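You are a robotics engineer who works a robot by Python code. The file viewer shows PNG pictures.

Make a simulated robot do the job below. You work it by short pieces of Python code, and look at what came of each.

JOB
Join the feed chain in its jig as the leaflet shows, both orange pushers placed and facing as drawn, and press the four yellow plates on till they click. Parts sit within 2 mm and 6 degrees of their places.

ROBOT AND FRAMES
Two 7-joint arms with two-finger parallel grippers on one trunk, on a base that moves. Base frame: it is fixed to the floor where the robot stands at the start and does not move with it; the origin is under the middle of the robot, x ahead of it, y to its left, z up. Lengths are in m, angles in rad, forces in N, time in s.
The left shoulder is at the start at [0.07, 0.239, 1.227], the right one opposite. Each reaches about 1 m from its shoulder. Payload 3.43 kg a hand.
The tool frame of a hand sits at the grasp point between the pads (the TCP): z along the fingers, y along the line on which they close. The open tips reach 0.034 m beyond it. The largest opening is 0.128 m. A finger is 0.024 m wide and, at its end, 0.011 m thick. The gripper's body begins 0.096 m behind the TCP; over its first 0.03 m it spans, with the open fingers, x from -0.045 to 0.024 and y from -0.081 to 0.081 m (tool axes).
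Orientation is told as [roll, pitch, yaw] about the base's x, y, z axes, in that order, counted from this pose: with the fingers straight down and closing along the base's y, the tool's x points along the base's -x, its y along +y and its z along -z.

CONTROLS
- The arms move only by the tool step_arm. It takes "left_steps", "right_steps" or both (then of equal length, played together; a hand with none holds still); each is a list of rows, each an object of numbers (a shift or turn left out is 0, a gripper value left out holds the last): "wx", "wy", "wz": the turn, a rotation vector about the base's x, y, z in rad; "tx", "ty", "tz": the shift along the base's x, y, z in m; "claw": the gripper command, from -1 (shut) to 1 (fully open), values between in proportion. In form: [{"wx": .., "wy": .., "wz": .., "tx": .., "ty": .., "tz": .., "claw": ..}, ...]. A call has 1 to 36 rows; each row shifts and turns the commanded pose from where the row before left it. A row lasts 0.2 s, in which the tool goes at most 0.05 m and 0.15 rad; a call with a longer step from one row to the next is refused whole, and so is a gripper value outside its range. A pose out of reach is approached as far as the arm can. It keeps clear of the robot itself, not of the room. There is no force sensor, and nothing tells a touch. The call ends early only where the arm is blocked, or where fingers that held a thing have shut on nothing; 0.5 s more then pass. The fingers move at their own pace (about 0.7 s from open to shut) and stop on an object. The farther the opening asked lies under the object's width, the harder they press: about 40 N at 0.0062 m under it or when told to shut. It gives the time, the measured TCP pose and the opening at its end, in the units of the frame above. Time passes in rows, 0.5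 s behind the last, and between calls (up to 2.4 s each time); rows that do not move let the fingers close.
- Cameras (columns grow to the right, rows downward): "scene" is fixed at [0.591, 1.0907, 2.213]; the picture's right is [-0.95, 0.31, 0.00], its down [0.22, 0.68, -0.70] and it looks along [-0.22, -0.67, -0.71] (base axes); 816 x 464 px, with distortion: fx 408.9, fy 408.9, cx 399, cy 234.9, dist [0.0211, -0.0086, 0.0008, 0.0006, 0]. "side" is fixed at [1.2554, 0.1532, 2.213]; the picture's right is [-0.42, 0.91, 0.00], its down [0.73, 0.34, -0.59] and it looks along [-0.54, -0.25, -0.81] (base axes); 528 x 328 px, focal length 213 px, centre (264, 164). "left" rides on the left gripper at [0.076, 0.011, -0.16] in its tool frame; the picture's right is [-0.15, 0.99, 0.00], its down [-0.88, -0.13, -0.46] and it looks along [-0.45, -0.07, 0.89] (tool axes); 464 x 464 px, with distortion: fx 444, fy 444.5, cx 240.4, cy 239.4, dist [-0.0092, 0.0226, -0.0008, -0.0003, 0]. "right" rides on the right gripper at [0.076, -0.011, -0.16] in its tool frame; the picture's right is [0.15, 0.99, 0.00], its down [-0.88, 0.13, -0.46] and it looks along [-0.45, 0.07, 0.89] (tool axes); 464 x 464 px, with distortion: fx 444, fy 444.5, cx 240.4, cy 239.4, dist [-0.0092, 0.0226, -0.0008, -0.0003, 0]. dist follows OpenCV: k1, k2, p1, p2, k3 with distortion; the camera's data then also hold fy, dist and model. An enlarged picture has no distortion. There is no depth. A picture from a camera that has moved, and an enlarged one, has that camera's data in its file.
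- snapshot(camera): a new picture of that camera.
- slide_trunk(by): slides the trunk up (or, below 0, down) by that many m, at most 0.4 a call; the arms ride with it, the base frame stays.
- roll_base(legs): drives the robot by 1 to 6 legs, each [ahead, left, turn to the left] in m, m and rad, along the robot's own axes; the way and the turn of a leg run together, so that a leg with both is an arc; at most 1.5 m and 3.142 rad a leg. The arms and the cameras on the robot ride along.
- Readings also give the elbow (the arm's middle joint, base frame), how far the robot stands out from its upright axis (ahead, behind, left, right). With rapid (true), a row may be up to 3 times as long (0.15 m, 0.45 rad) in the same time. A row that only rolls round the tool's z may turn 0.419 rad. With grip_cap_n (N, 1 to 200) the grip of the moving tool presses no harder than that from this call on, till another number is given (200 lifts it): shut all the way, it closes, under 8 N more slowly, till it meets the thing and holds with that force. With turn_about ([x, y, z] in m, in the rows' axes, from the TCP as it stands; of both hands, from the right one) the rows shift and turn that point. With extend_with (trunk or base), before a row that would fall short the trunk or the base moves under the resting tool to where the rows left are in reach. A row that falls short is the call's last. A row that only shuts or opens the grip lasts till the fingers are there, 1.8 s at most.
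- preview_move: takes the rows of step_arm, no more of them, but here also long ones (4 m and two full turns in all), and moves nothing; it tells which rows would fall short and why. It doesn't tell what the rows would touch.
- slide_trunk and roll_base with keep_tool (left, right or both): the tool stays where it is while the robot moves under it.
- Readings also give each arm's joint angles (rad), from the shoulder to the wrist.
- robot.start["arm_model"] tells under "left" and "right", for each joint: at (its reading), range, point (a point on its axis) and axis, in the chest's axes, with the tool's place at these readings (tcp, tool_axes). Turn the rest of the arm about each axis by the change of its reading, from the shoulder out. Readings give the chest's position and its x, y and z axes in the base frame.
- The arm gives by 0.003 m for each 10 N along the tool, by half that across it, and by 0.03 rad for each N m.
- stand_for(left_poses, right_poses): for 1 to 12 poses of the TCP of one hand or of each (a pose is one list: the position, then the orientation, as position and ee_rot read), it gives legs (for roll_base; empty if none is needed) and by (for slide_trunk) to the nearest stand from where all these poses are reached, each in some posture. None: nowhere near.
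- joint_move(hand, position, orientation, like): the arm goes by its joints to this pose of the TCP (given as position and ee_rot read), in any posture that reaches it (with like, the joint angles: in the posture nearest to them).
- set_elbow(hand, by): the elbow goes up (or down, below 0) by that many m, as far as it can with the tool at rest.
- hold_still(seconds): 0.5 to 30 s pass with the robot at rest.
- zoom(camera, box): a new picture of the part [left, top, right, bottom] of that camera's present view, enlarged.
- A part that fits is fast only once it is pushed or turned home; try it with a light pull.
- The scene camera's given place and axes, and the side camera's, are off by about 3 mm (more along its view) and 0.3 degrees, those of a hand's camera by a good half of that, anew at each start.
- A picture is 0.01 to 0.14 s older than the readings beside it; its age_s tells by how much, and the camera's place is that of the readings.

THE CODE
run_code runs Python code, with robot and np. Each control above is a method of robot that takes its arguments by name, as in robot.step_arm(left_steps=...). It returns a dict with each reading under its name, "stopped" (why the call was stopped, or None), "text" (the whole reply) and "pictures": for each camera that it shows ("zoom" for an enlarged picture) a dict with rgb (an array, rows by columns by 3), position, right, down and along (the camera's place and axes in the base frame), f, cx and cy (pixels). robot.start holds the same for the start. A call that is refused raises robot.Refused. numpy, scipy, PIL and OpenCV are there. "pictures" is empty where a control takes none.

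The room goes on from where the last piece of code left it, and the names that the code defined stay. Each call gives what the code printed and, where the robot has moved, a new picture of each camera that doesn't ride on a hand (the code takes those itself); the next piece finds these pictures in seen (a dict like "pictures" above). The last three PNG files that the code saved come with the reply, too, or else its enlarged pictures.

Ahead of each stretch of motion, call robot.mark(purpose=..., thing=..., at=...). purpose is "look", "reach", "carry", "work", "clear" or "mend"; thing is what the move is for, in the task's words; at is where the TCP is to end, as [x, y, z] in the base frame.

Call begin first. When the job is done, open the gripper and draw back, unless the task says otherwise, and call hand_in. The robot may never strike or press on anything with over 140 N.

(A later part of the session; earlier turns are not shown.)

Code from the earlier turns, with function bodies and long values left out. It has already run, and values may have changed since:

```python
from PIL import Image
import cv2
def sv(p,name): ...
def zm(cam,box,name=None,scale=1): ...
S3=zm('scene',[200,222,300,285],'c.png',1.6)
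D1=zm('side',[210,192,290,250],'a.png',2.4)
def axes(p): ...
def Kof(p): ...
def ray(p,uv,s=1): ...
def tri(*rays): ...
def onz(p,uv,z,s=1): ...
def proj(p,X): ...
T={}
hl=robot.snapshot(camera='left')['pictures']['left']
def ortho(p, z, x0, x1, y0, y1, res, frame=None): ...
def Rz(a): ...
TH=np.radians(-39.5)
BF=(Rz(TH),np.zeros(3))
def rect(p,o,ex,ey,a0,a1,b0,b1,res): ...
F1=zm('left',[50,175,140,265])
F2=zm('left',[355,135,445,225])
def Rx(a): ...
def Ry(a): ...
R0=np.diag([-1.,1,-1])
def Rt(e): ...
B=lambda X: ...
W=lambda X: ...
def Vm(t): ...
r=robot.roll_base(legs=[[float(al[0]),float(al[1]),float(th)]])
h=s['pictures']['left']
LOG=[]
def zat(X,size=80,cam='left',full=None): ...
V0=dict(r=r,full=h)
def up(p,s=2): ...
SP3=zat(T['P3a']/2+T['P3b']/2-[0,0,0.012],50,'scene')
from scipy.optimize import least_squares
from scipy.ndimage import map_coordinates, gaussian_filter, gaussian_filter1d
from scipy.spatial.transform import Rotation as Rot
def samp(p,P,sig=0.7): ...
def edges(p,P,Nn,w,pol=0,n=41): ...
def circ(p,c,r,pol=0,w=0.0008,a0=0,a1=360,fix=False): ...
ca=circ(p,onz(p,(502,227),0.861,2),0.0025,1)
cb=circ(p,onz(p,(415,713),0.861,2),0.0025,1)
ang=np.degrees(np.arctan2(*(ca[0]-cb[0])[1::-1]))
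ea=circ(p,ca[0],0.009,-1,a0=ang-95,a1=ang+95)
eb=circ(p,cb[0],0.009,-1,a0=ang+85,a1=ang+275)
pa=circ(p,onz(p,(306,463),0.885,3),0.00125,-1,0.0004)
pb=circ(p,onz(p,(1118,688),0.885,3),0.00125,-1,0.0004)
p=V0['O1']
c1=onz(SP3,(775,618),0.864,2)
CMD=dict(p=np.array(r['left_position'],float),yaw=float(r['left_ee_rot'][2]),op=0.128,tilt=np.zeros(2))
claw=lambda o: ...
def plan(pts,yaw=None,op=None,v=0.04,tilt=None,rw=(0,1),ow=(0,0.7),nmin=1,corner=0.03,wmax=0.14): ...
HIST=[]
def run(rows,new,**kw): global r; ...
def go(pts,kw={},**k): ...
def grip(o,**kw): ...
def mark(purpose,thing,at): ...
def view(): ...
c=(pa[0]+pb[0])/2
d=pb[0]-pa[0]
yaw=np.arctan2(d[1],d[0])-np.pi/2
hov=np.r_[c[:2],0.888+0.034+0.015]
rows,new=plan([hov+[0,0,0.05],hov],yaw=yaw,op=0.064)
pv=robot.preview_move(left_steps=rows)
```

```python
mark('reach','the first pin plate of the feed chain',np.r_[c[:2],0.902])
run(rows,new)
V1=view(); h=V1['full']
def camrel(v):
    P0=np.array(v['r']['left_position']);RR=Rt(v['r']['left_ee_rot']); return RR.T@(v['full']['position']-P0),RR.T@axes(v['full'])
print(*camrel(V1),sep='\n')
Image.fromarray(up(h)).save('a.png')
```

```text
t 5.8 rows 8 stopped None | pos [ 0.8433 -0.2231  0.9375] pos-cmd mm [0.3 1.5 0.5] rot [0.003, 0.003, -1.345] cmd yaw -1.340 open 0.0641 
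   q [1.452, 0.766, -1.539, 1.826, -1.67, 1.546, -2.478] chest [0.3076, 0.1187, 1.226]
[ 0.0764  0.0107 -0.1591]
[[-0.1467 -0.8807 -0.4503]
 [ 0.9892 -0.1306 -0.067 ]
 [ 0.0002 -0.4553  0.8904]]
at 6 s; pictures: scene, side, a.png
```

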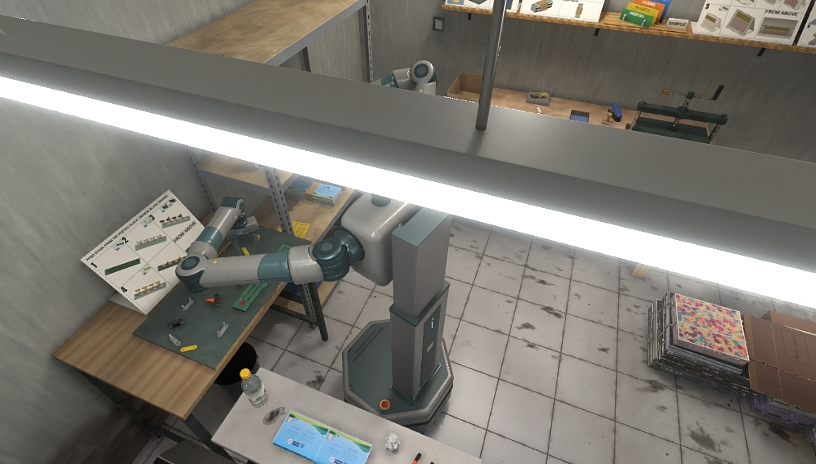

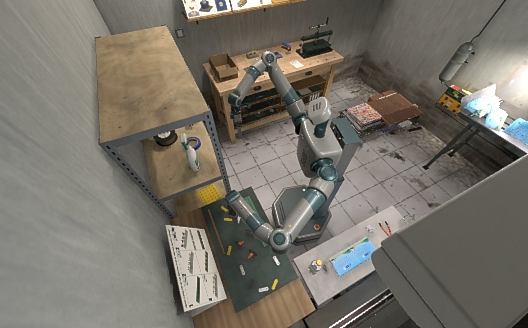

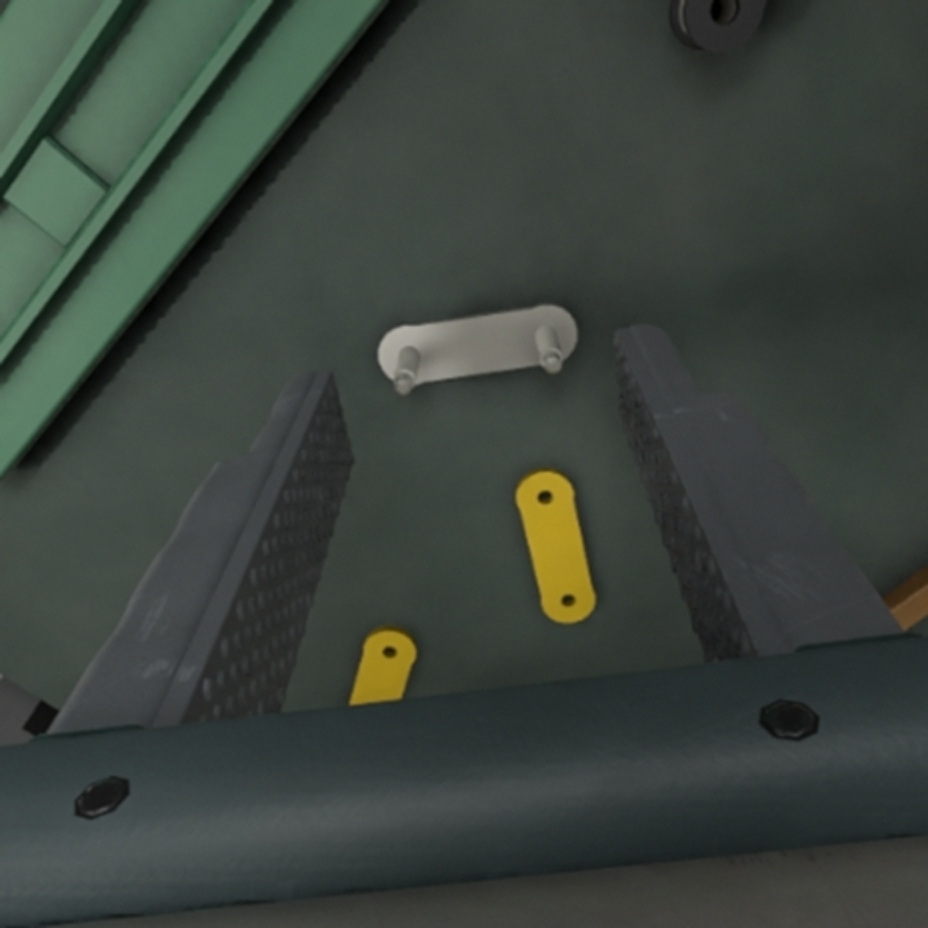

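```python
V1['P1']=zm('left',[182,117,296,231]); V1['Y2']=zm('left',[233,229,323,319]); V1['Y1']=zm('left',[154,286,234,366]); V1['J']=zm('left',[0,40,130,170])
V1['fl']=zm('left',[126,170,206,250]); V1['fr']=zm('left',[275,145,355,225])
br=lambda im,k=1.7: np.clip(im*k,0,255).astype(np.uint8)
Image.fromarray(np.hstack([up(V1['P1']),up(V1['J'])])).save('a.png')
Image.fromarray(br(np.hstack([up(V1['fl']),up(V1['fr'])]),2.2)).save('b.png')
print(h['position'],axes(h))
def ends(p,a,b,pol=-1,w=0.002,rr=0.0086,span=95):
    ang=np.degrees(np.arctan2(*(a-b)[1::-1]))
    ea=circ(p,a,rr,pol,w,a0=ang-span,a1=ang+span,fix=True); eb=circ(p,b,rr,pol,w,a0=ang+180-span,a1=ang+180+span,fix=True)
    return ea[0],eb[0],max(ea[2],eb[2])
a1,b1,e=ends(V1['Y2'],onz(h,(544,497),0.861,2),onz(h,(568,600),0.861,2)); print(a1,b1,e,np.linalg.norm(a1-b1))
a0,b0,e=ends(V0['Y2'],ca[0],cb[0]); print(a0,b0,e,np.linalg.norm(a0-b0))
rr=lambda p,X:(p['position'],(X-p['position'])/np.linalg.norm(X-p['position']))
print(tri(rr(V0['Y2'],a0),rr(V1['Y2'],a1)),tri(rr(V0['Y2'],b0),rr(V1['Y2'],b1)))
a1,b1,e=ends(V1['P1'],onz(h,(409,355),0.861,2),onz(h,(546,335),0.861,2),span=70); print(a1,b1,e,np.linalg.norm(a1-b1))
a0,b0,e=ends(V0['P1'],np.r_[pa[0][:2],.861],np.r_[pb[0][:2],.861]); print(a0,b0,e,np.linalg.norm(a0-b0))
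print(tri(rr(V0['Y2'],a0),rr(V1['Y2'],a1)),tri(rr(V0['Y2'],b0),rr(V1['Y2'],b1)))
```

```text
[ 0.8363 -0.1468  1.0969] [[ 0.9969  0.0689  0.0376]
 [ 0.0785 -0.8892 -0.4507]
 [ 0.0023  0.4522 -0.8919]]
[ 0.866  -0.2708  0.861 ] [ 0.8776 -0.3073  0.861 ] 0.032752421648286206 0.03828171830867374
[ 0.8669 -0.2705  0.861 ] [ 0.8785 -0.307   0.861 ] 0.03665044252296277 0.03833245201665811
(array([ 0.8663, -0.2704,  0.8618]), [0.00045060470682431236, 0.00045060470682438457]) (array([ 0.8779, -0.3069,  0.8616]), [0.00048187861547235, 0.00048187861547225767])
[ 0.8234 -0.2293  0.861 ] [ 0.8606 -0.2206  0.861 ] 0.03253494529898392 0.038241312767672606
[ 0.8242 -0.229   0.861 ] [ 0.8616 -0.2202  0.861 ] 0.026141237560332875 0.038363329568703974
(array([ 0.8238, -0.2289,  0.8624]), [0.0003992515025645252, 0.0003992515025646419]) (array([ 0.861 , -0.2202,  0.8621]), [0.0004971297309593427, 0.0004971297309592266])
at 6 s; pictures: a.png, b.png
```

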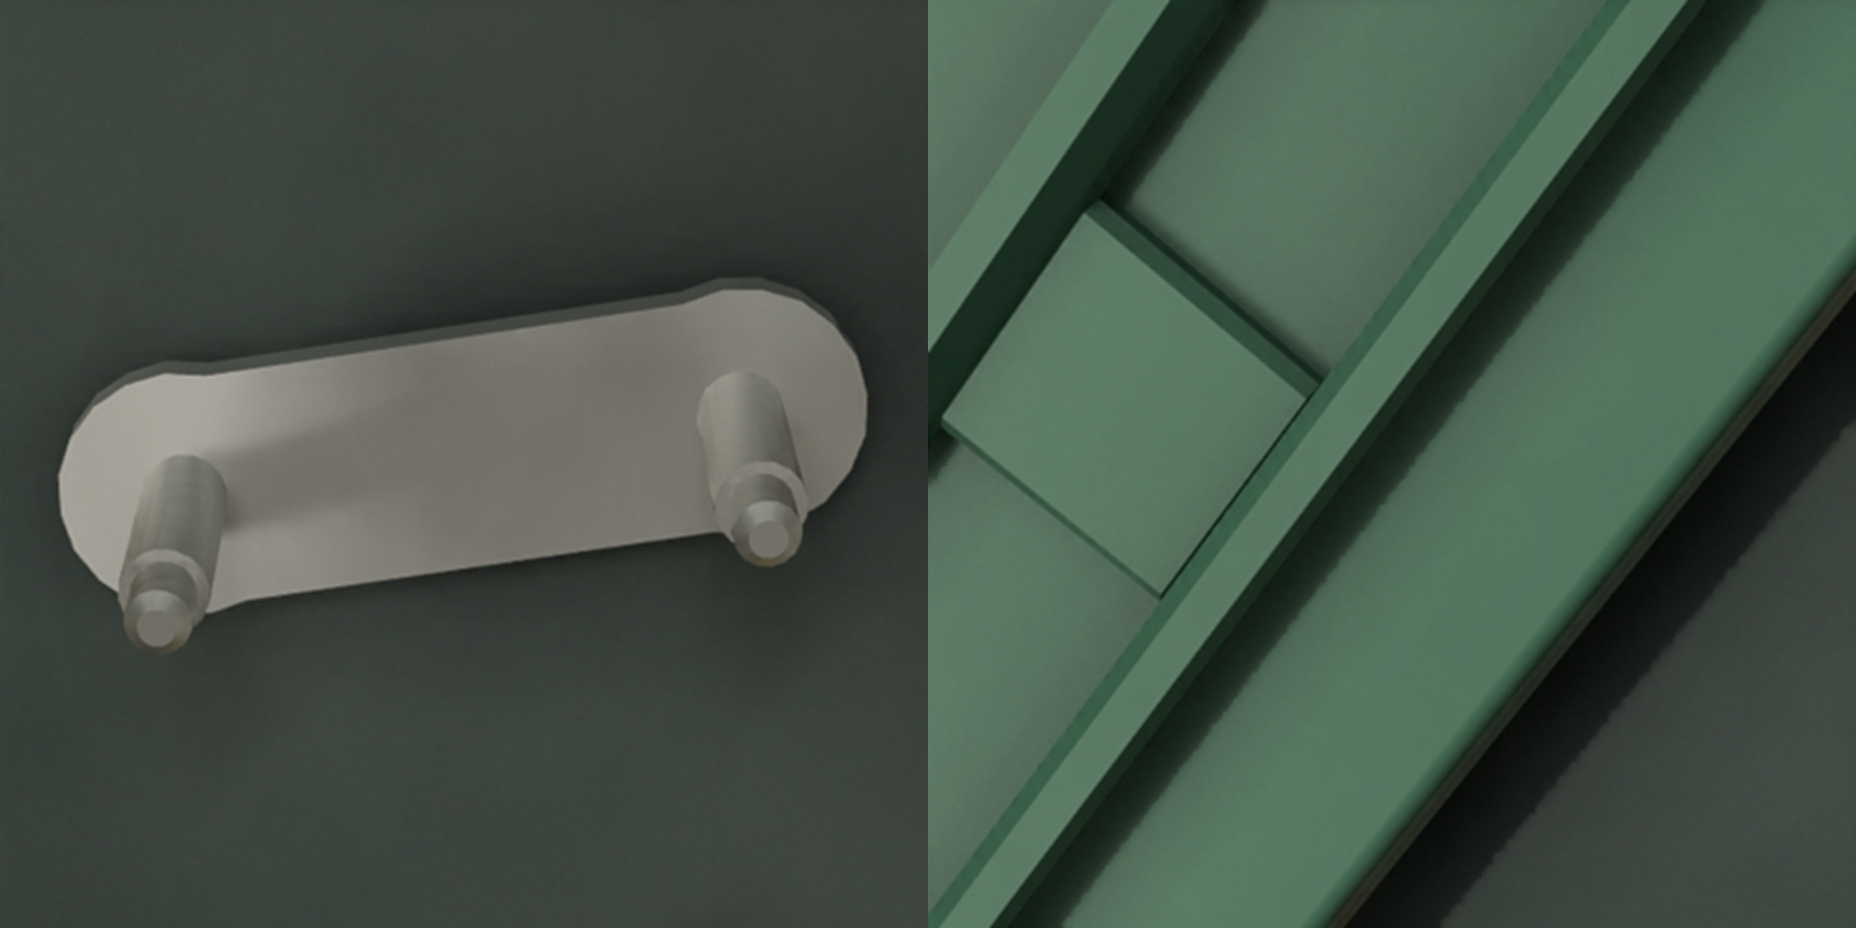

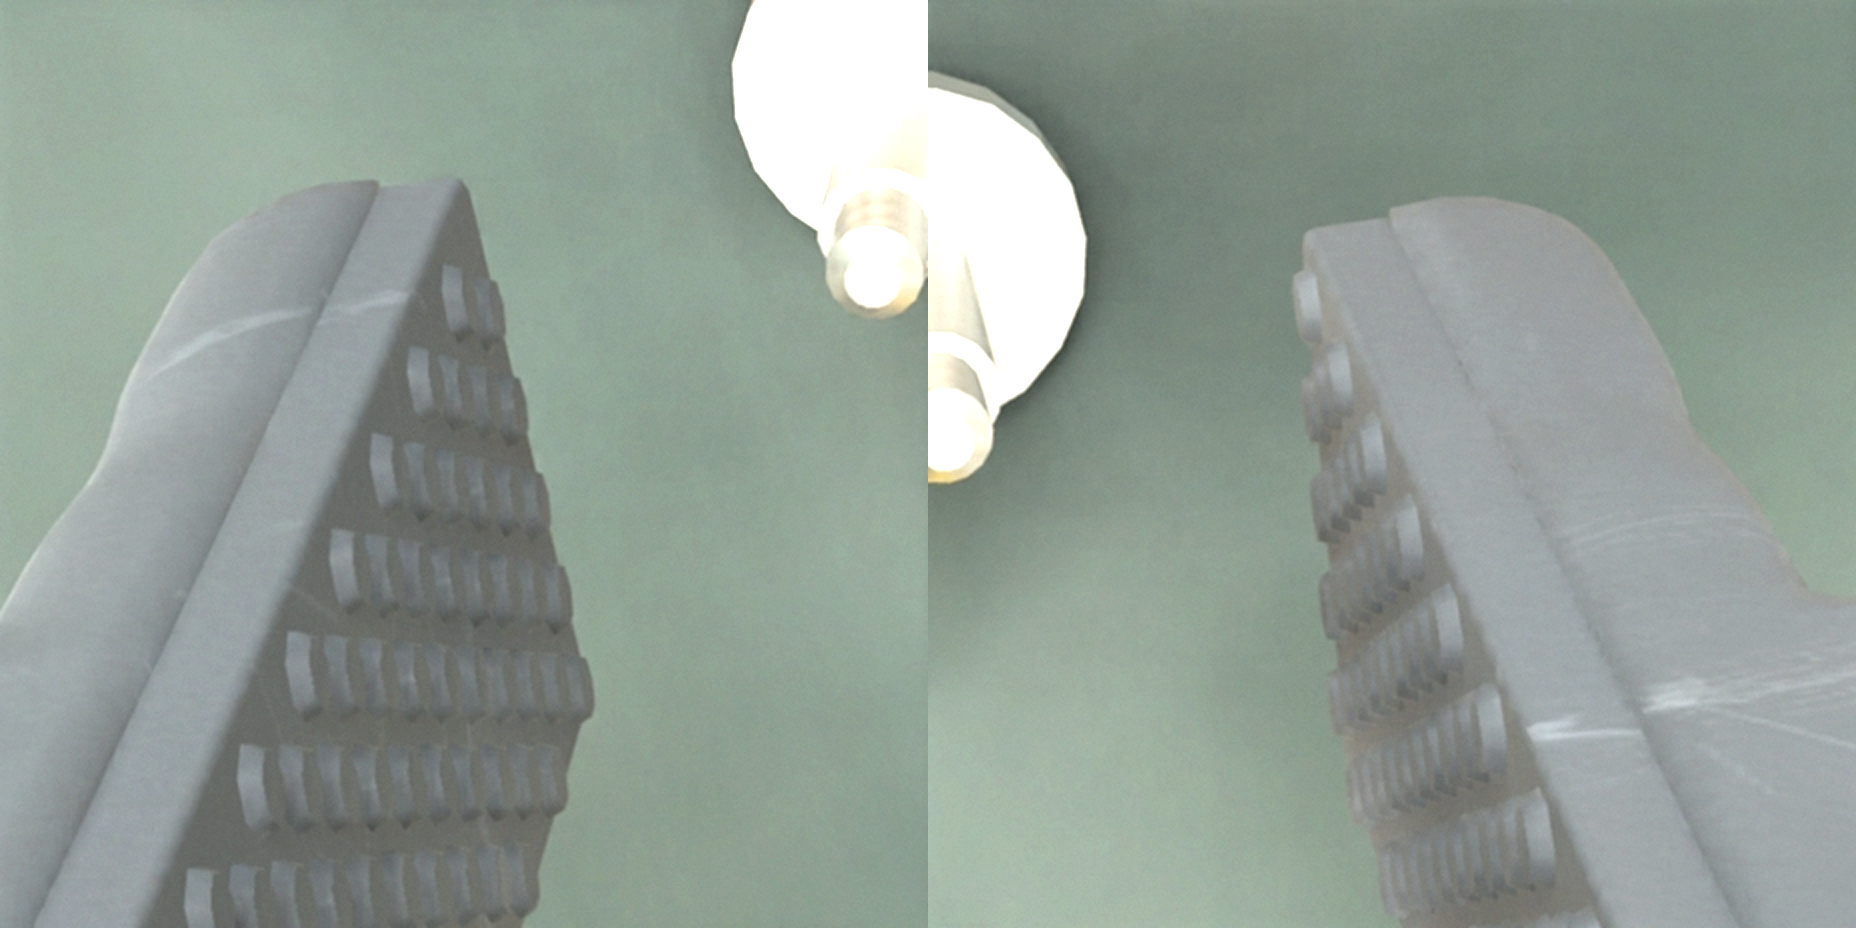

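```python
def orth(R):
    U,_,Vt=np.linalg.svd(R); return U@Vt
Vs=dict(r=robot.start,full=hl)
Rm=orth(sum(camrel(v)[1] for v in (Vs,V0,V1))); tm=np.array([0.076,0.011,-0.16]); print(Rm)
def tool(p):
    R=axes(p)@Rm.T; return np.array(p['position'])-R@tm,R
def tray(p,uv,s=1):
    o,d=ray(p,uv,s); P,R=tool(p); return R.T@(o-P),R.T@d
def tz(p,uv,z,s=1):
    o,d=tray(p,uv,s); return o+d*(z-o[2])/d[2]
for nm,p,uv,s in [('L open',F1,(432,174),1.7),('R open',F2,(997-789,173),1.7),('L far',F1,(553,565),1.7),('R far',F2,(999-789,594),1.7),('L half',V1['fl'],(462,178),2),('R half',V1['fr'],(1303-928,229),2),
   ('seam L open',F1,(368,177),1.7),('seam R open',F2,(1064-789,156),1.7),('seam L half',V1['fl'],(378,180),2),('seam R half',V1['fr'],(1390-928,209),2)]:
    print(nm,tz(p,uv,0.034,s)*1e3)
def eul(R): return Rot.from_matrix(R@R0).as_euler('xyz')
for v in (Vs,V0,V1):
    P,R=tool(v['full']); print(P,eul(R),v['r']['left_position'],v['r']['left_ee_rot'],v.get('cmd'))
for uv in [(1084,211),(1305,398),(1160,592),(945,415)]: print(B(onz(V1['J'],(uv[0]-928,uv[1]),0.874,2)))
```

```text
[[-0.1482 -0.8798 -0.4517]
 [ 0.989  -0.132  -0.0674]
 [-0.0003 -0.4567  0.8896]]
L open [ 10.405 -65.465  34.   ]
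R open [10.4107 63.8477 34.    ]
L far [-13.3065 -65.5955  34.    ]
R far [-13.0606  63.783   34.    ]
L half [ 10.3993 -33.6525  34.    ]
R half [10.5248 31.8418 34.    ]
seam L open [ 10.7461 -68.8949  34.    ]
seam R open [10.801  67.2362 34.    ]
seam L half [ 10.8133 -36.9823  34.    ]
seam R half [10.8277 35.2579 34.    ]
[0.6561 0.2112 1.112 ] [-0.0004  0.003   0.0009] [0.6575, 0.2121, 1.112] [0.0, 0.004, 0.001] None
[ 0.8588 -0.286   1.1145] [ 0.0016  0.0024 -0.9464] [0.8595, -0.2876, 1.1131] [0.001, 0.003, -0.945] {'p': array([ 0.8595, -0.2876,  1.1131]), 'yaw': array(-0.945), 'op': array(0.128), 'tilt': array([0., 0.])}
[ 0.843  -0.2225  0.9365] [ 0.0028  0.0047 -1.3435] [0.8433, -0.2231, 0.9375] [0.003, 0.003, -1.345] {'p': array([ 0.843 , -0.2246,  0.937 ]), 'yaw': array(-1.3401), 'op': array(0.064), 'tilt': array([0., 0.])}
[0.6812 0.3307 0.874 ]
[0.6983 0.3307 0.874 ]
[0.6983 0.3127 0.874 ]
[0.6814 0.3128 0.874 ]
at 6 s; pictures: none, as the robot has not moved
```

```python
dtm=np.array([0.00135,0.00086,0.0003])
def fixcam(p):
    if 'P' not in p:
        P,R=tool(p); p['P']=P;p['R']=R; p['pos0']=np.array(p['position']); p['position']=p['pos0']+R@dtm
    return p
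for v in (Vs,V0,V1):
    for k,p in v.items():
        if isinstance(p,dict) and 'rgb' in p: fixcam(p)
fixcam(F1);fixcam(F2)
def view():
    v=dict(r=r,full=fixcam(robot.snapshot(camera='left')['pictures']['left']),cmd={k:np.copy(x) for k,x in CMD.items()}); LOG.append(v)
    f=v['full']; v['P']=f['P']; v['R']=f['R']; v['yaw']=CMD['yaw']+wrap(eul(f['R'])[2]-CMD['yaw'])
    v['tilt']=np.cross(f['R'][:,2],[0,0,-1.])[:2]
    print('view',len(LOG)-1,'tcp',v['P'],'bench',B(v['P']),'-cmd',((v['P']-CMD['p'])*1e3).round(2),'yaw-cmd %.4f'%(v['yaw']-CMD['yaw']),'tilt fix',v['tilt'])
    return v
def wrap(a,per=2*np.pi): return (a+per/2)%per-per/2
def hz(v,X,size=100,key=None):
    p=fixcam(zat(X,size,'left',v['full'])); v[key or 'z%d'%len(v)]=p; return p
def toT(p,X): return p['R'].T@(np.array(X)-p['P'])
def frT(p,X): return p['P']+p['R']@np.array(X)
ZP=0.8617
v=view()
a1,b1,e=ends(V1['P1'],onz(V1['full'],(409,355),ZP,2),onz(V1['full'],(546,335),ZP,2),span=70); print(a1,b1,e,np.linalg.norm(a1-b1))
c=(a1+b1)/2; d=b1-a1; yaw=np.arctan2(d[1],d[0])-np.pi/2
tg=c+[0,0,0.040]
def cmdfor(v,P,yaw): return CMD['p']+(np.array(P)-v['P']),CMD['yaw']+(yaw-v['yaw'])
q,y=cmdfor(v,tg,yaw); print(q-CMD['p'],y-CMD['yaw'])
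go([q+[0,0,0.015],q],yaw=y,v=0.018,tilt=CMD['tilt']+v['tilt'])
grip(0,grip_cap_n=25)
v=view(); p=hz(v,c+[0,0,0.01],135,'part'); Image.fromarray(up(p)).save('a.png')
```

```text
view 2 tcp [ 0.843  -0.2225  0.9365] bench [0.792  0.3645 0.9365] -cmd [ 0.03  2.1  -0.48] yaw-cmd -0.0034 tilt fix [-0.0052  0.0017]
[ 0.824  -0.2274  0.8617] [ 0.861  -0.2187  0.8617] 0.0326367222589774 0.03799828179720421
[-0.0005 -0.0006 -0.0348] 0.0033881733132268277
t 6.7 rows 2 stopped None | pos [ 0.8442 -0.2243  0.9036] pos-cmd mm [1.7 0.9 1.4] rot [-0.001, -0.002, -1.345] cmd yaw -1.337 open 0.0641 
   q [1.4, 0.761, -1.557, 1.81, -1.719, 1.496, -2.485] chest [0.3078, 0.1186, 1.226]
t 7.9 rows 1 stopped None | pos [ 0.8435 -0.2233  0.9042] pos-cmd mm [1.  1.9 2. ] rot [-0.003, -0.001, -1.336] cmd yaw -1.337 open 0.0425 
   q [1.4, 0.759, -1.555, 1.81, -1.717, 1.497, -2.478] chest [0.3076, 0.1187, 1.226]
view 3 tcp [ 0.8424 -0.2239  0.9013] bench [0.7924 0.3631 0.9013] -cmd [-0.08  1.3  -0.89] yaw-cmd 0.0011 tilt fix [-0.0024 -0.0026]
at 8 s; pictures: scene, side, a.png
```

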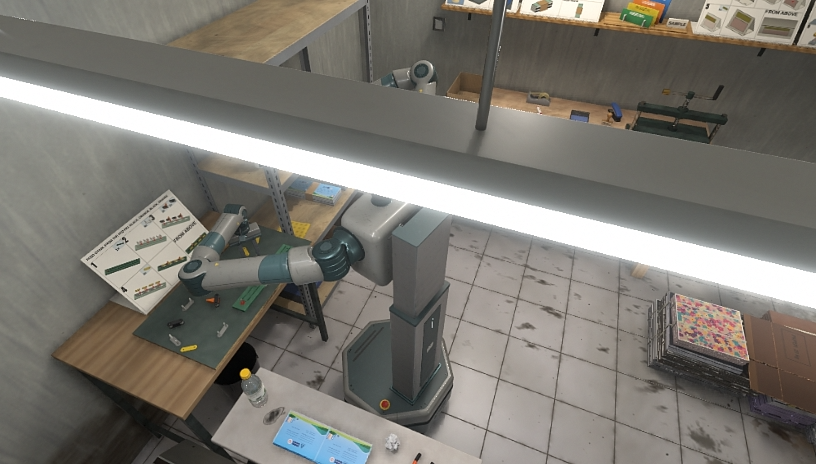

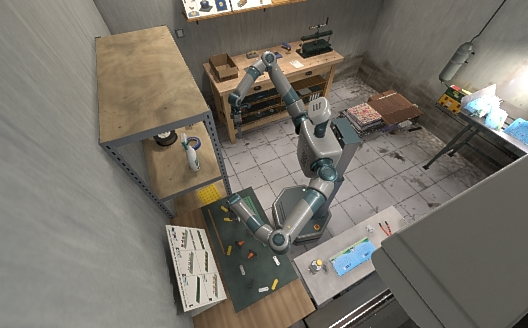

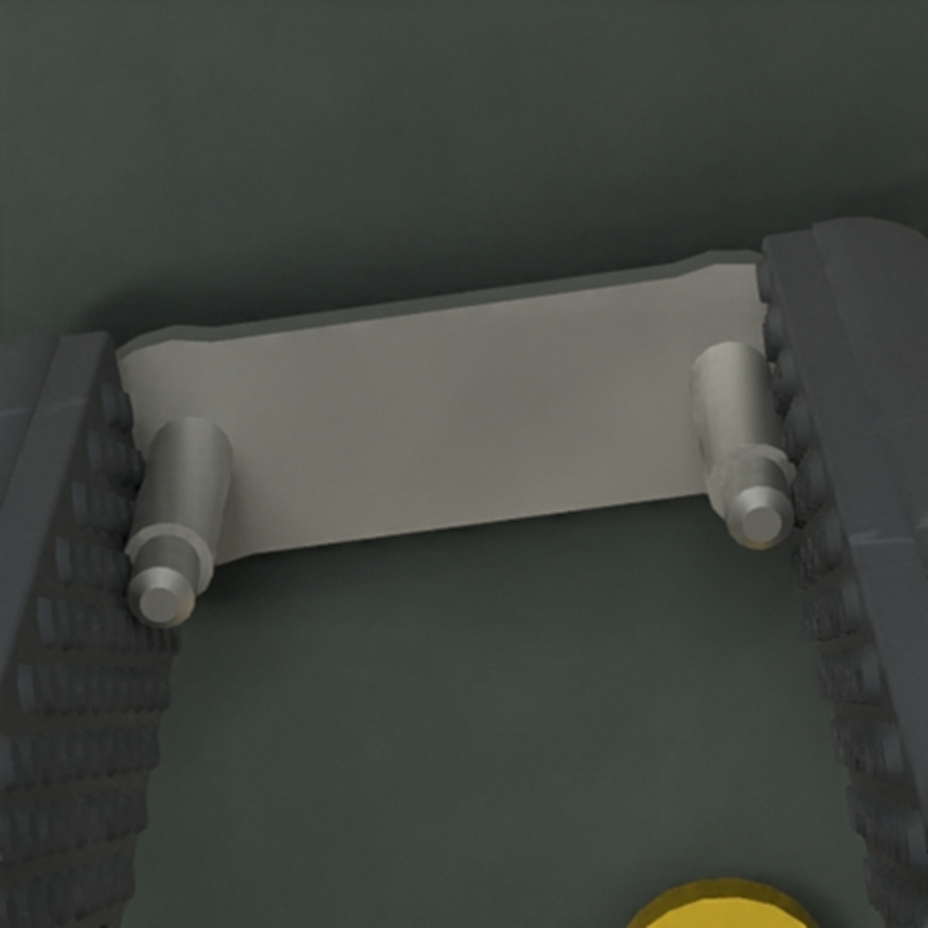

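```python
ta=circ(p,onz(p,(159,604),ZP+.024,2),0.00121,0,0.0004); tb=circ(p,onz(p,(761,523),ZP+.024,2),0.00121,0,0.0004)
print(toT(p,ta[0])*1e3,toT(p,tb[0])*1e3,ta[1:],tb[1:],np.linalg.norm(ta[0]-tb[0]))
PITCH=0.0381
tg=W([0.6894,0.3614,v['P'][2]+0.011])
mark('carry','the first pin plate into the jig',tg)
q,y=cmdfor(v,tg+[0,0,0.014],TH)
go([CMD['p']+[0,0,0.04],q+[0,0,0.015],q],yaw=y,v=0.035,rw=(0.12,0.95),corner=0.025)
v=view(); Image.fromarray(up(v['full'],3)).save('a.png')
```

```text
[ -0.2592 -19.3197  15.6343] [-0.38   18.9797 15.5586] (np.float64(0.0012071124037090594), 0.018287519670486953) (np.float64(0.0012099008903081942), 0.02276226329724864) 0.0382996110369686
t 9.7 rows 7 stopped None | pos [ 0.7592 -0.1595  0.9295] pos-cmd mm [-2.7  1.5  2.3] rot [0.002, -0.002, -0.694] cmd yaw -0.690 open 0.0425 
   q [1.386, 0.808, -1.513, 2.161, -1.726, 1.578, -1.541] chest [0.3075, 0.1189, 1.226]
view 4 tcp [ 0.7598 -0.1586  0.9285] bench [0.6871 0.3609 0.9285] -cmd [-2.16  2.38  1.31] yaw-cmd -0.0009 tilt fix [0.0009 0.0027]
at 10 s; pictures: scene, side, a.png
```

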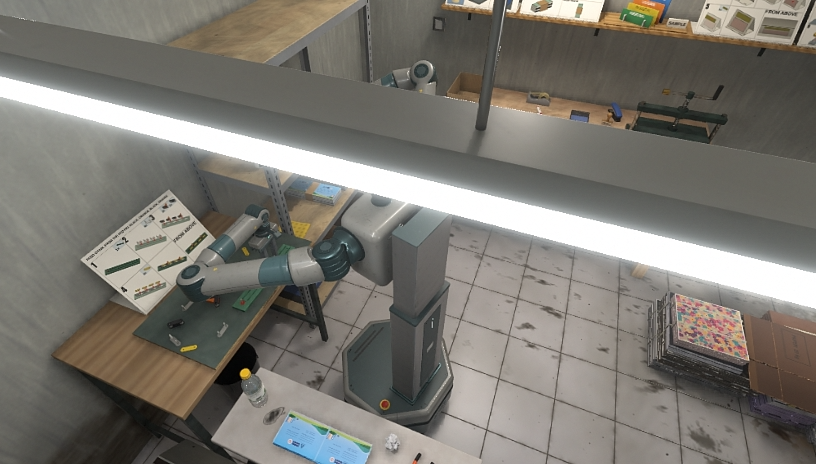

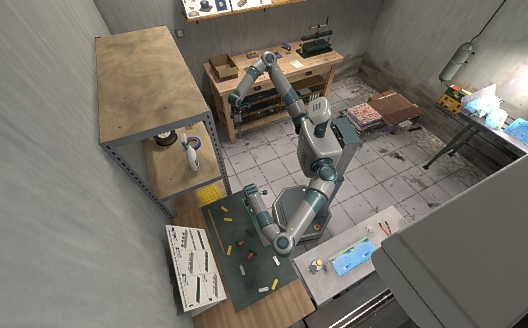

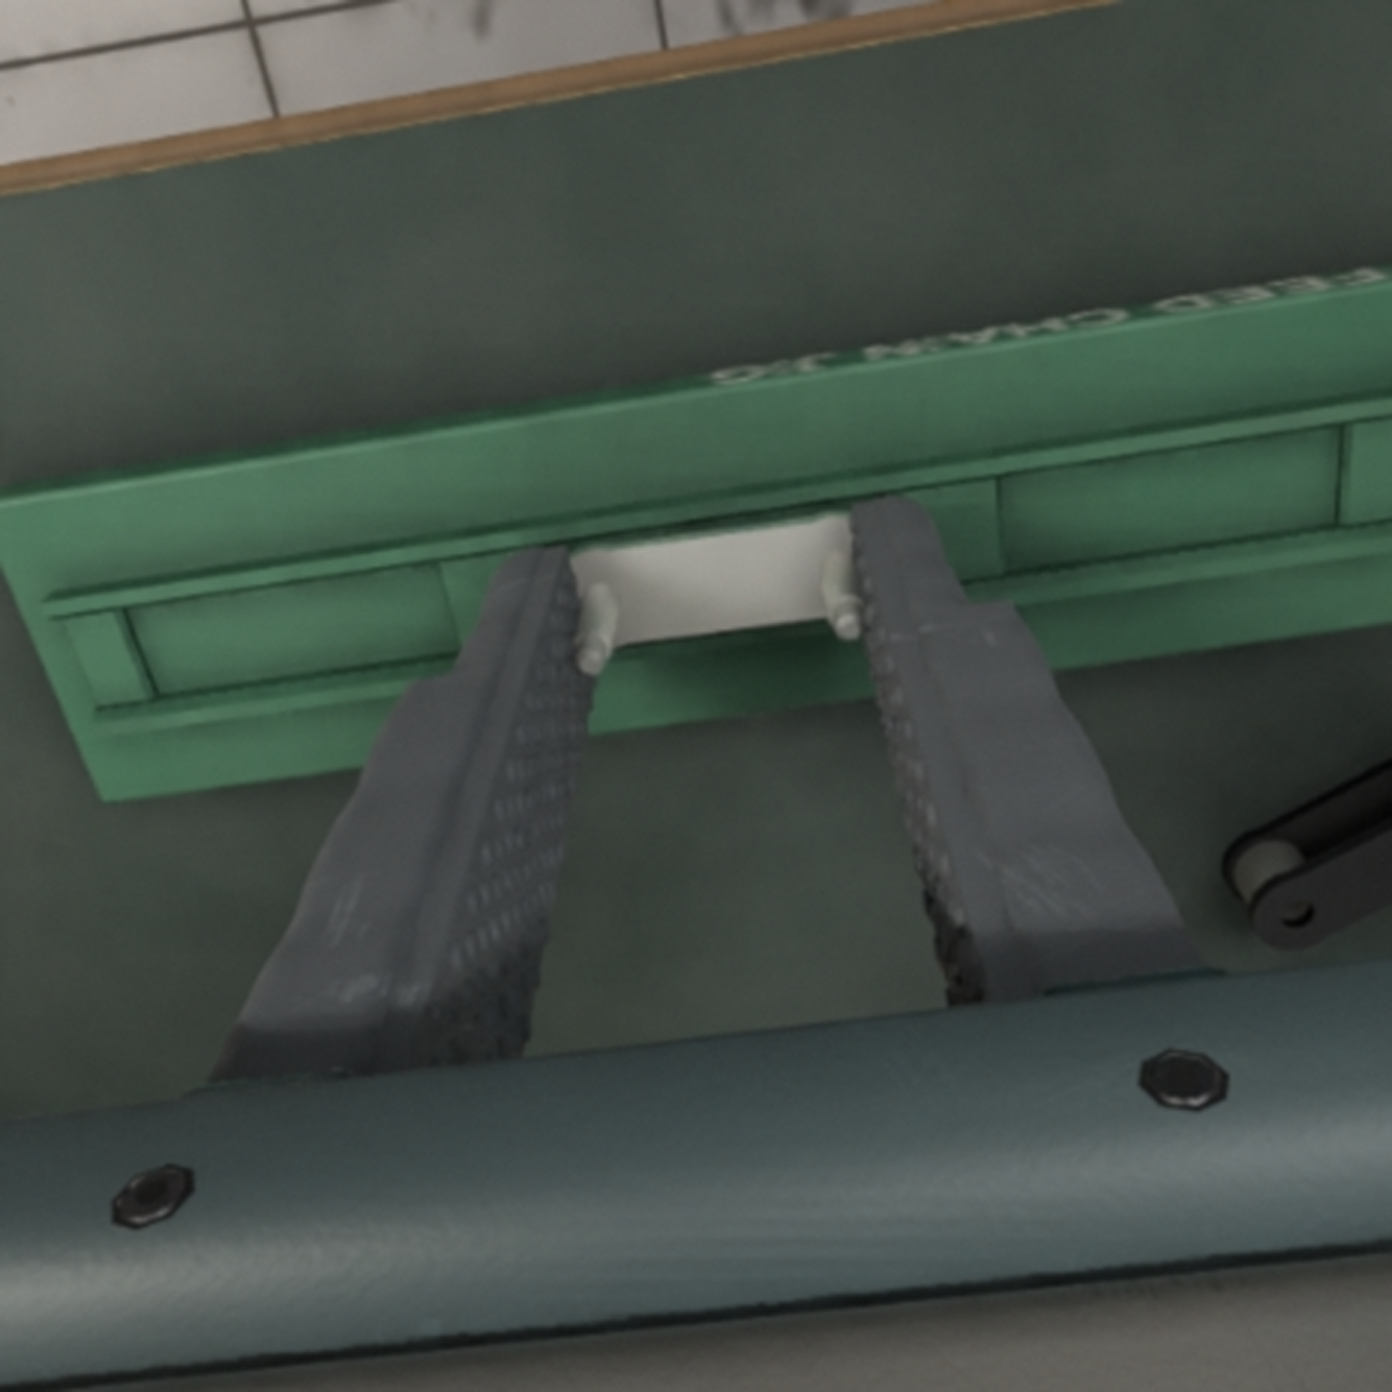

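```python
V2=v
ZB=0.874
def oimg(p,c,z,hu,hv,res=0.00005):
    cb=B(c); return ortho(p,z,cb[0]-hu,cb[0]+hu,cb[1]-hv,cb[1]+hv,res,BF)[:int(2*hu/res)-1,:int(2*hv/res)-1]
ims=[]
for k,vv in enumerate([0.4757,0.3995,0.3233,0.2471]):
    c=W([0.6894,vv,ZB]); p=hz(v,c,80,'blk%d'%(k+1)); ims.append(oimg(p,c,ZB,0.018,0.018))
Image.fromarray(br(np.vstack([np.hstack(ims[:2]),np.hstack(ims[2:])]),1.8)).save('a.png')
p=hz(v,frT(v,[0,0,0.03]),135,'part')
def circT(p,XT,r,pol=0,w=0.0005,**k):
    # circle fit in the tool frame
    q=dict(p); q['position']=toT(p,p['position']); A=p['R'].T@axes(p); q['right'],q['down'],q['along']=A.T
    return circ(q,XT,r,pol,w,**k)
ta=circT(p,[-.00026,-.0193,0.0156],0.00121); tb=circT(p,[-.00038,.019,0.0156],0.00121); print(ta[0]*1e3,tb[0]*1e3,ta[1:],tb[1:])
```

```text
[ -0.2113 -19.2948  15.6   ] [-0.3814 18.9897 15.6   ] (np.float64(0.001209854318458355), 0.021914531091148888) (np.float64(0.0012172449058196404), 0.020110789483874267)
at 10 s; pictures: a.png
```

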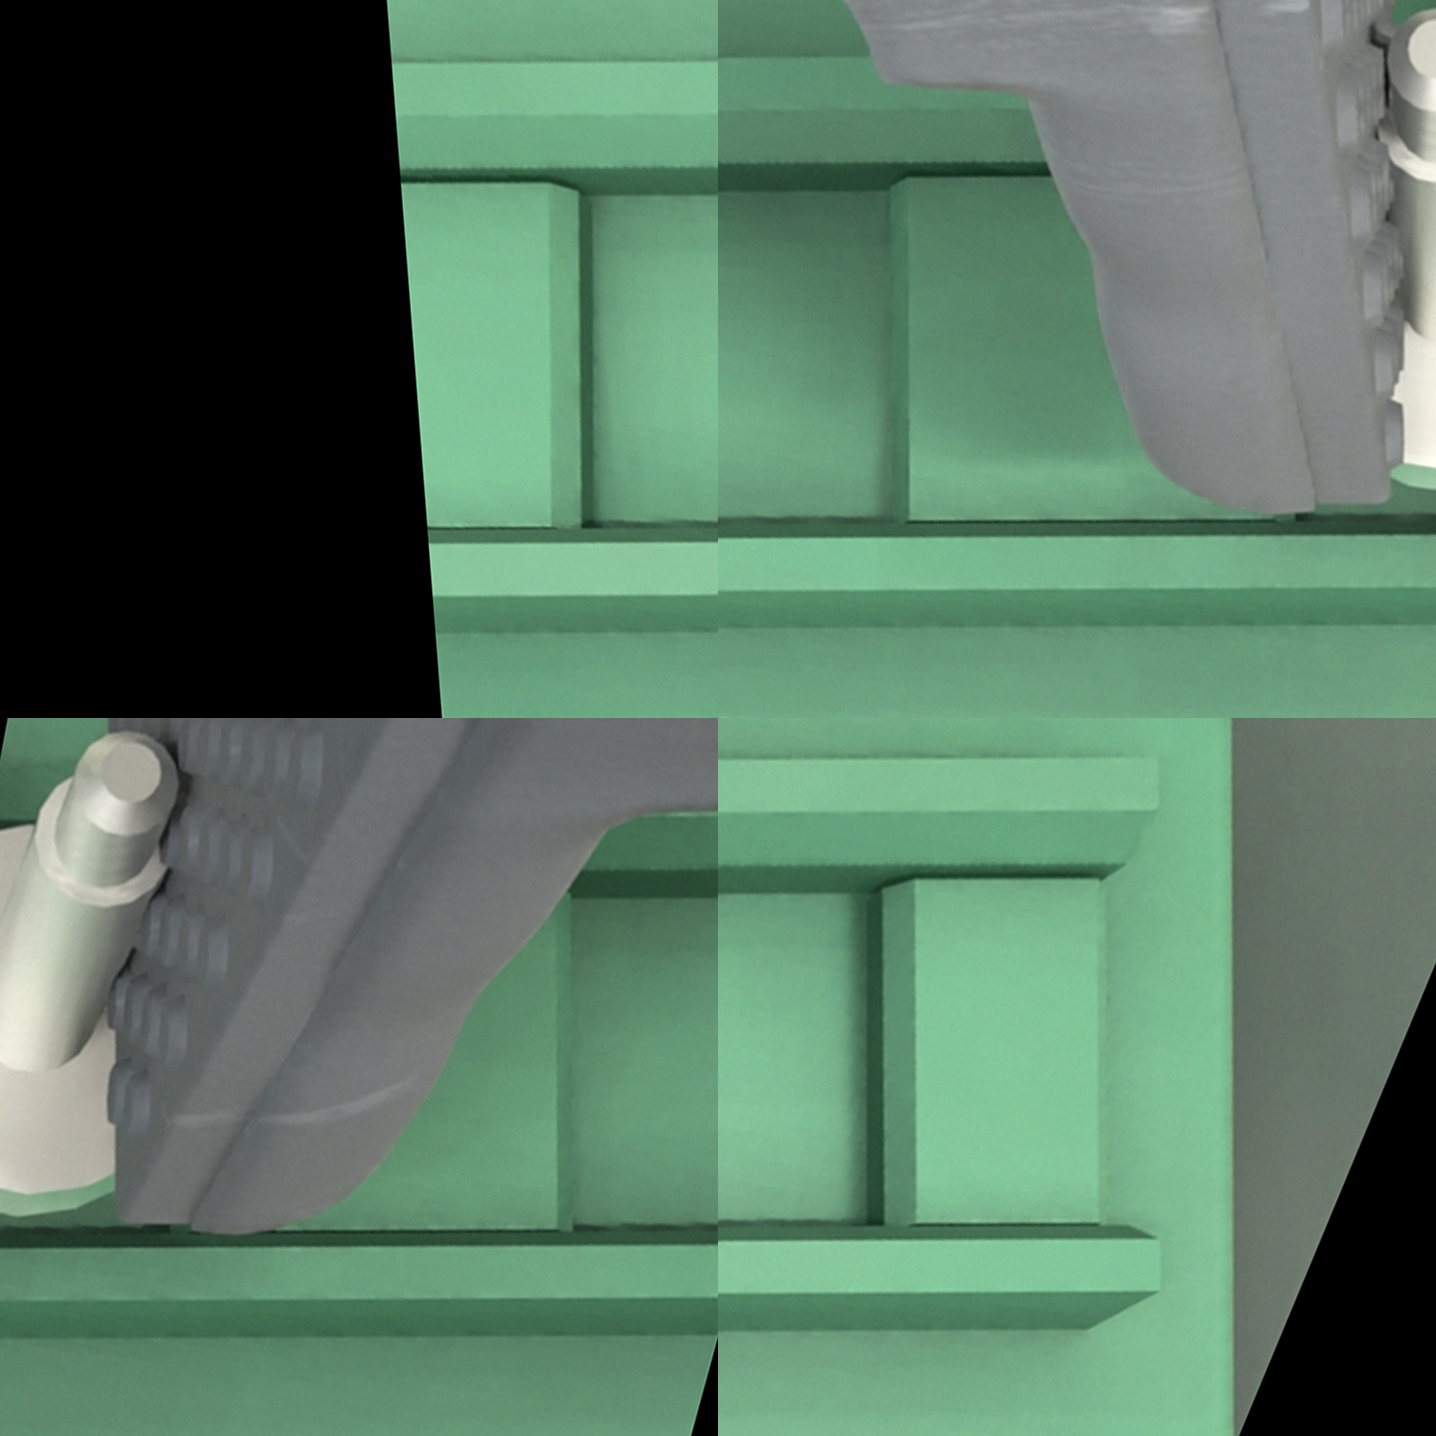

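```python
THJ=TH+0.0049; ZJ=0.8744
J3=W([0.69005,0.3607,ZJ]); ev=Rz(THJ)@np.array([0,1.,0]); eu=Rz(THJ)@np.array([1.,0,0]); J0=J3+5.5*PITCH*ev
def JP(n,du=0,dz=0): return J0-n*PITCH*ev+du*eu+np.array([0,0,dz])
def JC(X): d=np.array(X)-J0; return np.array([d@eu,d@ev,d[2]])
def Ryaw(y): return Rz(y)@R0
held=np.array([0.0001,-0.0001,0.0387]); hy=-0.0044  # part yaw = tool yaw + hy
d=v['R']@(tb[0]-ta[0]); print('hy',wrap(np.arctan2(d[1],d[0])-np.pi/2-v['yaw']))
yt=THJ-hy; tg=JP(5.5)-Ryaw(yt)@held
q,y=cmdfor(v,tg,yt); print((q-CMD['p'])*1e3,y-CMD['yaw'])
go([q+[0,0,0.007],q],yaw=y,v=0.006,tilt=CMD['tilt']+v['tilt']*0.5,rw=(0,0.6))
v=view()
def jigcheck(v,ns,name='a.png',z=None,hu=0.016,hv=0.016):
    ims=[]
    for n in ns:
        c=JP(n); p=hz(v,c,80); res=0.00005
        im=br(rect(p,c,-ev,eu,-hv,hv,-hu,hu,res)[:630,:630],1.8).copy()
        for a in (-9,9):
            for b in (-8.6,8.6):
                cv2.drawMarker(im,(int(round((hv+a/1e3)/res)),int(round((hu-b/1e3)/res))),(255,0,0),cv2.MARKER_CROSS,20,1)
        ims.append(im)
    Image.fromarray(np.hstack(ims)).save(name)
jigcheck(v,[4.5,6.5,8.5])
p=hz(v,frT(v,[0,0,0.03]),135,'part'); Image.fromarray(br(up(p),1.4)).save('b.png')
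ta=circT(p,[0.0001,-.0191,0.0147],0.00121); tb=circT(p,[0,.019,0.0147],0.00121); print(ta[0]*1e3,tb[0]*1e3,JC(frT(p,ta[0]))*1e3,JC(frT(p,tb[0]))*1e3,5*38.1,6*38.1)
```

```text
hy -0.004440983641593288
[  2.2713  -2.0167 -15.3875] 0.01129210986076179
t 10.6 rows 4 stopped None | pos [ 0.7623 -0.1607  0.9142] pos-cmd mm [-1.9  2.3  2.4] rot [0.002, 0.004, -0.685] cmd yaw -0.679 open 0.0425 
   q [1.379, 0.808, -1.541, 2.14, -1.744, 1.552, -1.548] chest [0.3061, 0.1197, 1.2248]
view 5 tcp [ 0.7619 -0.1603  0.9144] bench [0.6898 0.3609 0.9144] -cmd [-2.33  2.69  2.61] yaw-cmd -0.0039 tilt fix [-0.0027 -0.0009]
[  0.183  -19.1323  14.7   ] [ 0.0144 18.9576 14.7   ] [  -0.4215 -228.4266   25.2747] [  -0.306  -190.3364   25.3323] 190.5 228.60000000000002
at 11 s; pictures: scene, side, a.png, b.png
```

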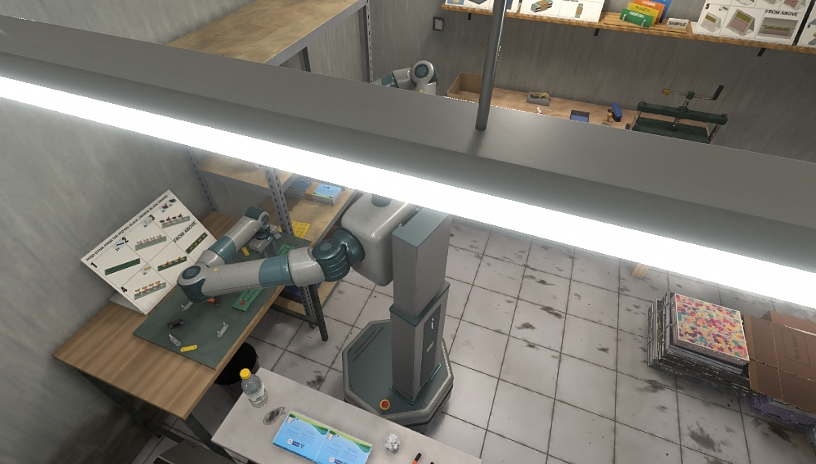

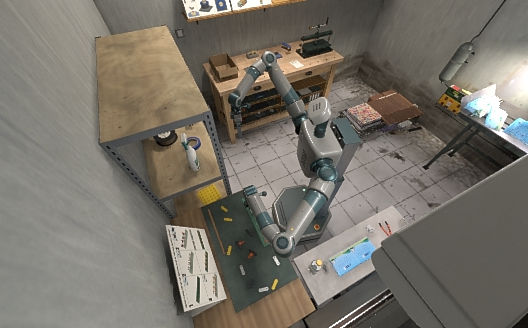

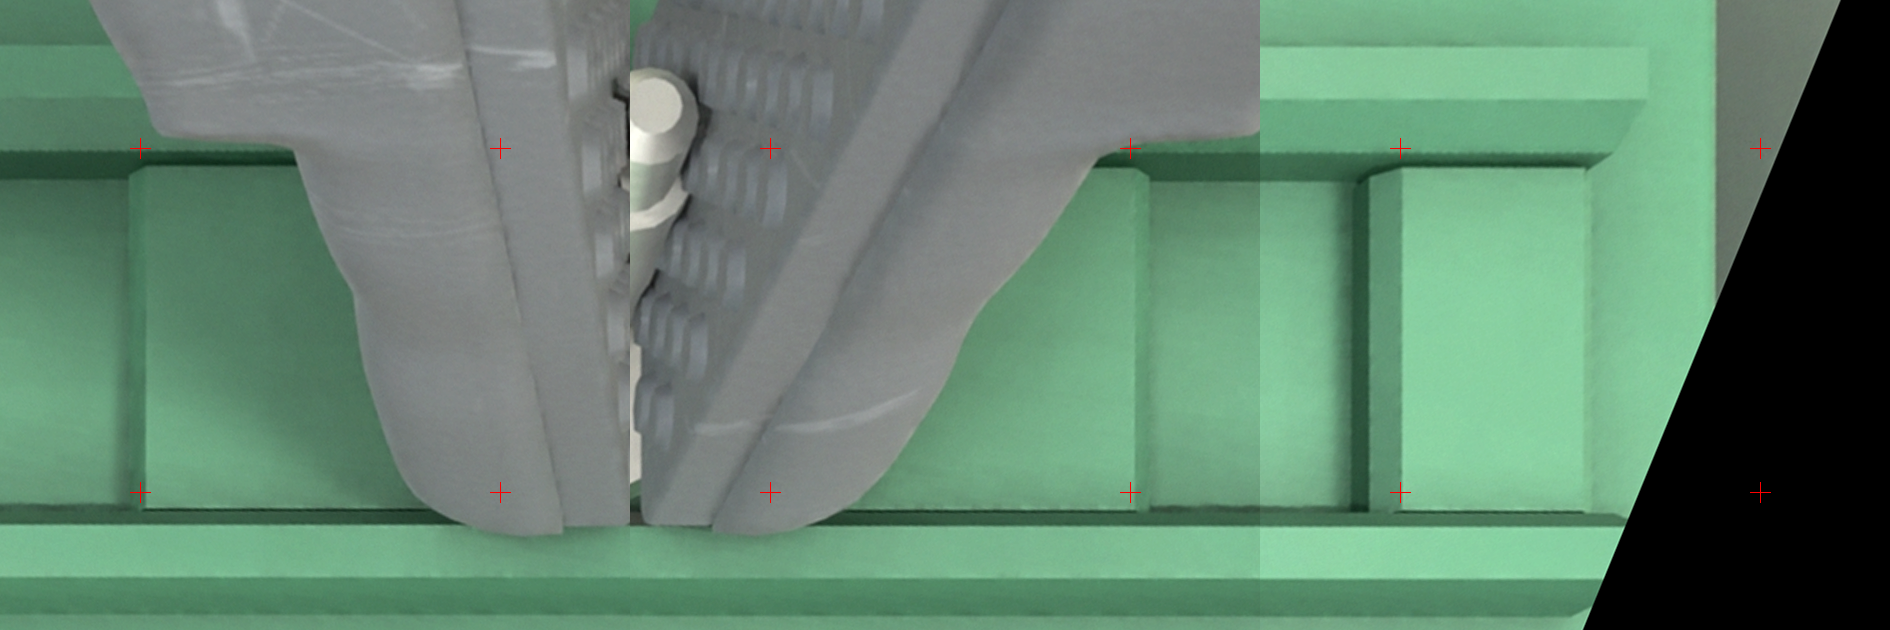

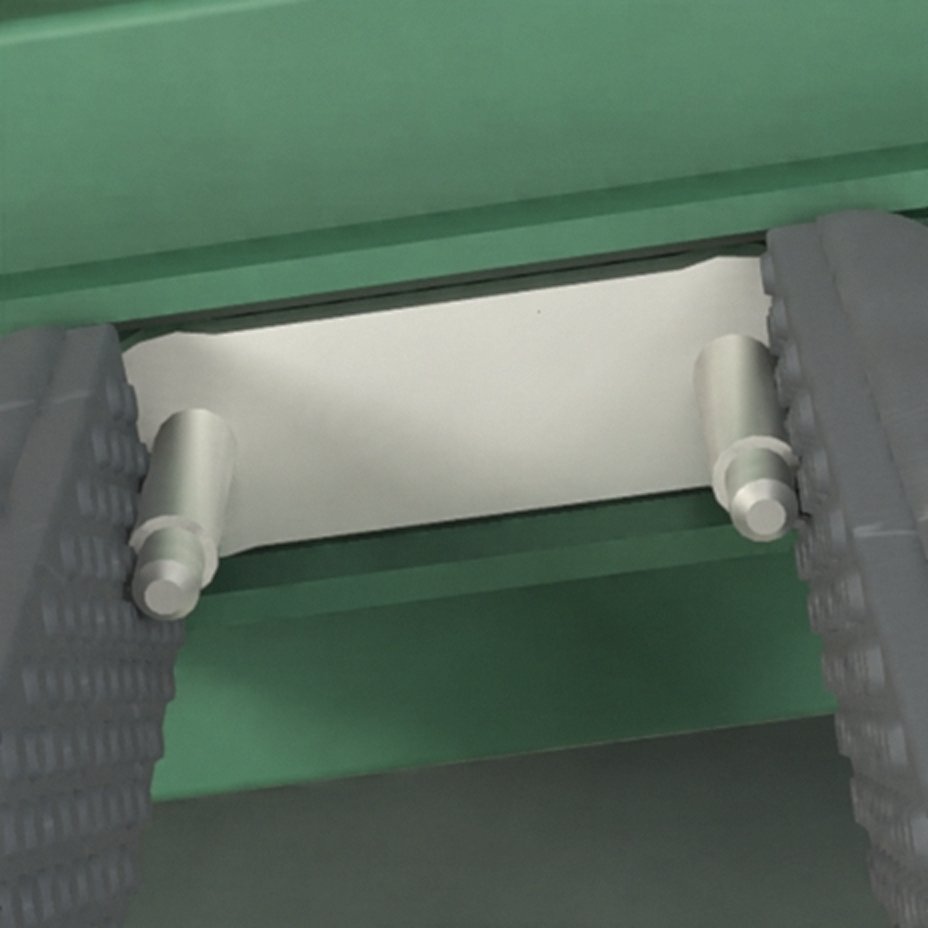

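```python
def inT(p):
    q=dict(p); q['position']=toT(p,p['position']); A=p['R'].T@axes(p); q['right'],q['down'],q['along']=A.T; return q
def line(p,a,b,n,w=0.0008,pol=0,N=30):
    P=np.array(a)+np.linspace(0,1,N)[:,None]*(np.array(b)-np.array(a)); d,g=edges(p,P,np.tile(n,(N,1)).astype(float),w,pol)
    return (np.median(d[g>0])*1e3,np.std(d[g>0])*1e3) if (g>0).sum()>3 else (np.nan,np.nan)
def profile(p,a,b,n,w,N=60,M=401):
    P=np.array(a)+np.linspace(0,1,N)[:,None]*(np.array(b)-np.array(a)); t=np.linspace(-w,w,M)
    S=np.nanmean(samp(p,P[:,None,:]+t[None,:,None]*np.array(n)[None,None,:]),0).sum(1)
    g=gaussian_filter1d(np.gradient(S,t*1e3),M*0.00003/w/2+0.5)
    from scipy.signal import find_peaks
    i,_=find_peaks(np.abs(g),height=25)
    return [(round(float(t[k]*1e3),2),int(g[k])) for k in i]
q=inT(p)
print(profile(q,[0,-.01,.0387],[0,.01,.0387],[1,0,0],0.018,M=1441))
for vv in (V2,v):
  print('view')
  for n,s in ((2.5,-1),(4.5,1),(6.5,-1),(8.5,1)):
    c=JP(n)+s*0.009*ev
    for k,pp in vv.items():
        if isinstance(pp,dict) and 'rgb' in pp and k not in('full','part'):
            uv=proj(pp,c)[0]
            if (uv>20).all() and (uv<440).all(): print(n,profile(pp,c-0.006*eu,c+0.004*eu,ev,0.003),'|',profile(pp,c-s*0.0005*ev,c-s*0.005*ev,eu,0.016,M=1281))
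```

```text
[(-13.42, 90), (-10.82, -66), (-8.15, -132), (-7.6, 637), (8.47, -786), (9.42, -169), (9.75, 163), (10.4, 278), (13.0, -179), (14.87, 131)]
view
2.5 [(-2.43, -85), (-2.12, -238), (-1.44, 443), (0.04, 142)] | [(-13.88, -127), (-12.03, 388), (-9.4, -530), (-8.78, -140), (-8.57, 599), (8.6, -595), (8.95, 187), (9.32, 333), (11.97, 92), (14.58, -239), (14.9, 63)]
4.5 [(0.12, -192), (1.43, 38)] | [(-13.9, -136), (-12.03, 303), (-9.4, -502), (-8.78, -154), (-8.55, 576), (-5.58, -27), (8.57, -371), (8.93, 90), (9.3, 295), (11.97, 52), (13.28, 102)]
6.5 [(-1.06, -27), (0.0, 145)] | [(-13.88, -165), (-12.0, 312), (-9.38, -489), (-8.78, -91), (-8.55, 501)]
8.5 [(0.06, -310), (1.66, -361), (2.52, 172)] | [(-13.9, -207), (-12.0, 404), (-9.38, -519), (-8.78, -149), (-8.55, 593), (8.62, -533), (8.97, 141), (9.35, 272), (12.03, 154), (14.63, -239), (14.95, 52)]
view
4.5 [(-0.27, -168), (0.96, 43), (1.2, 53)] | [(-14.72, -150), (-13.65, 25), (-12.82, 309), (-10.22, -533), (-9.57, -164), (-9.38, 585), (7.72, -357), (8.08, 95), (8.47, 266), (9.25, 99), (11.8, 48), (12.08, -33)]
6.5 [(-1.23, -37), (-0.22, 139)] | [(-14.8, -207), (-12.9, 332), (-10.27, -541), (-9.67, -116), (-9.48, 564), (7.62, -136), (8.35, 83)]
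8.5 [(-0.07, -322), (1.56, -378), (2.46, 174)] | [(-14.82, -216), (-12.93, 423), (-10.33, -554), (-9.7, -165), (-9.5, 648), (7.05, -25), (7.65, -587), (7.97, 161), (8.38, 282), (11.05, 167), (13.67, -205), (14.05, 32)]
at 11 s; pictures: none, as the robot has not moved
```

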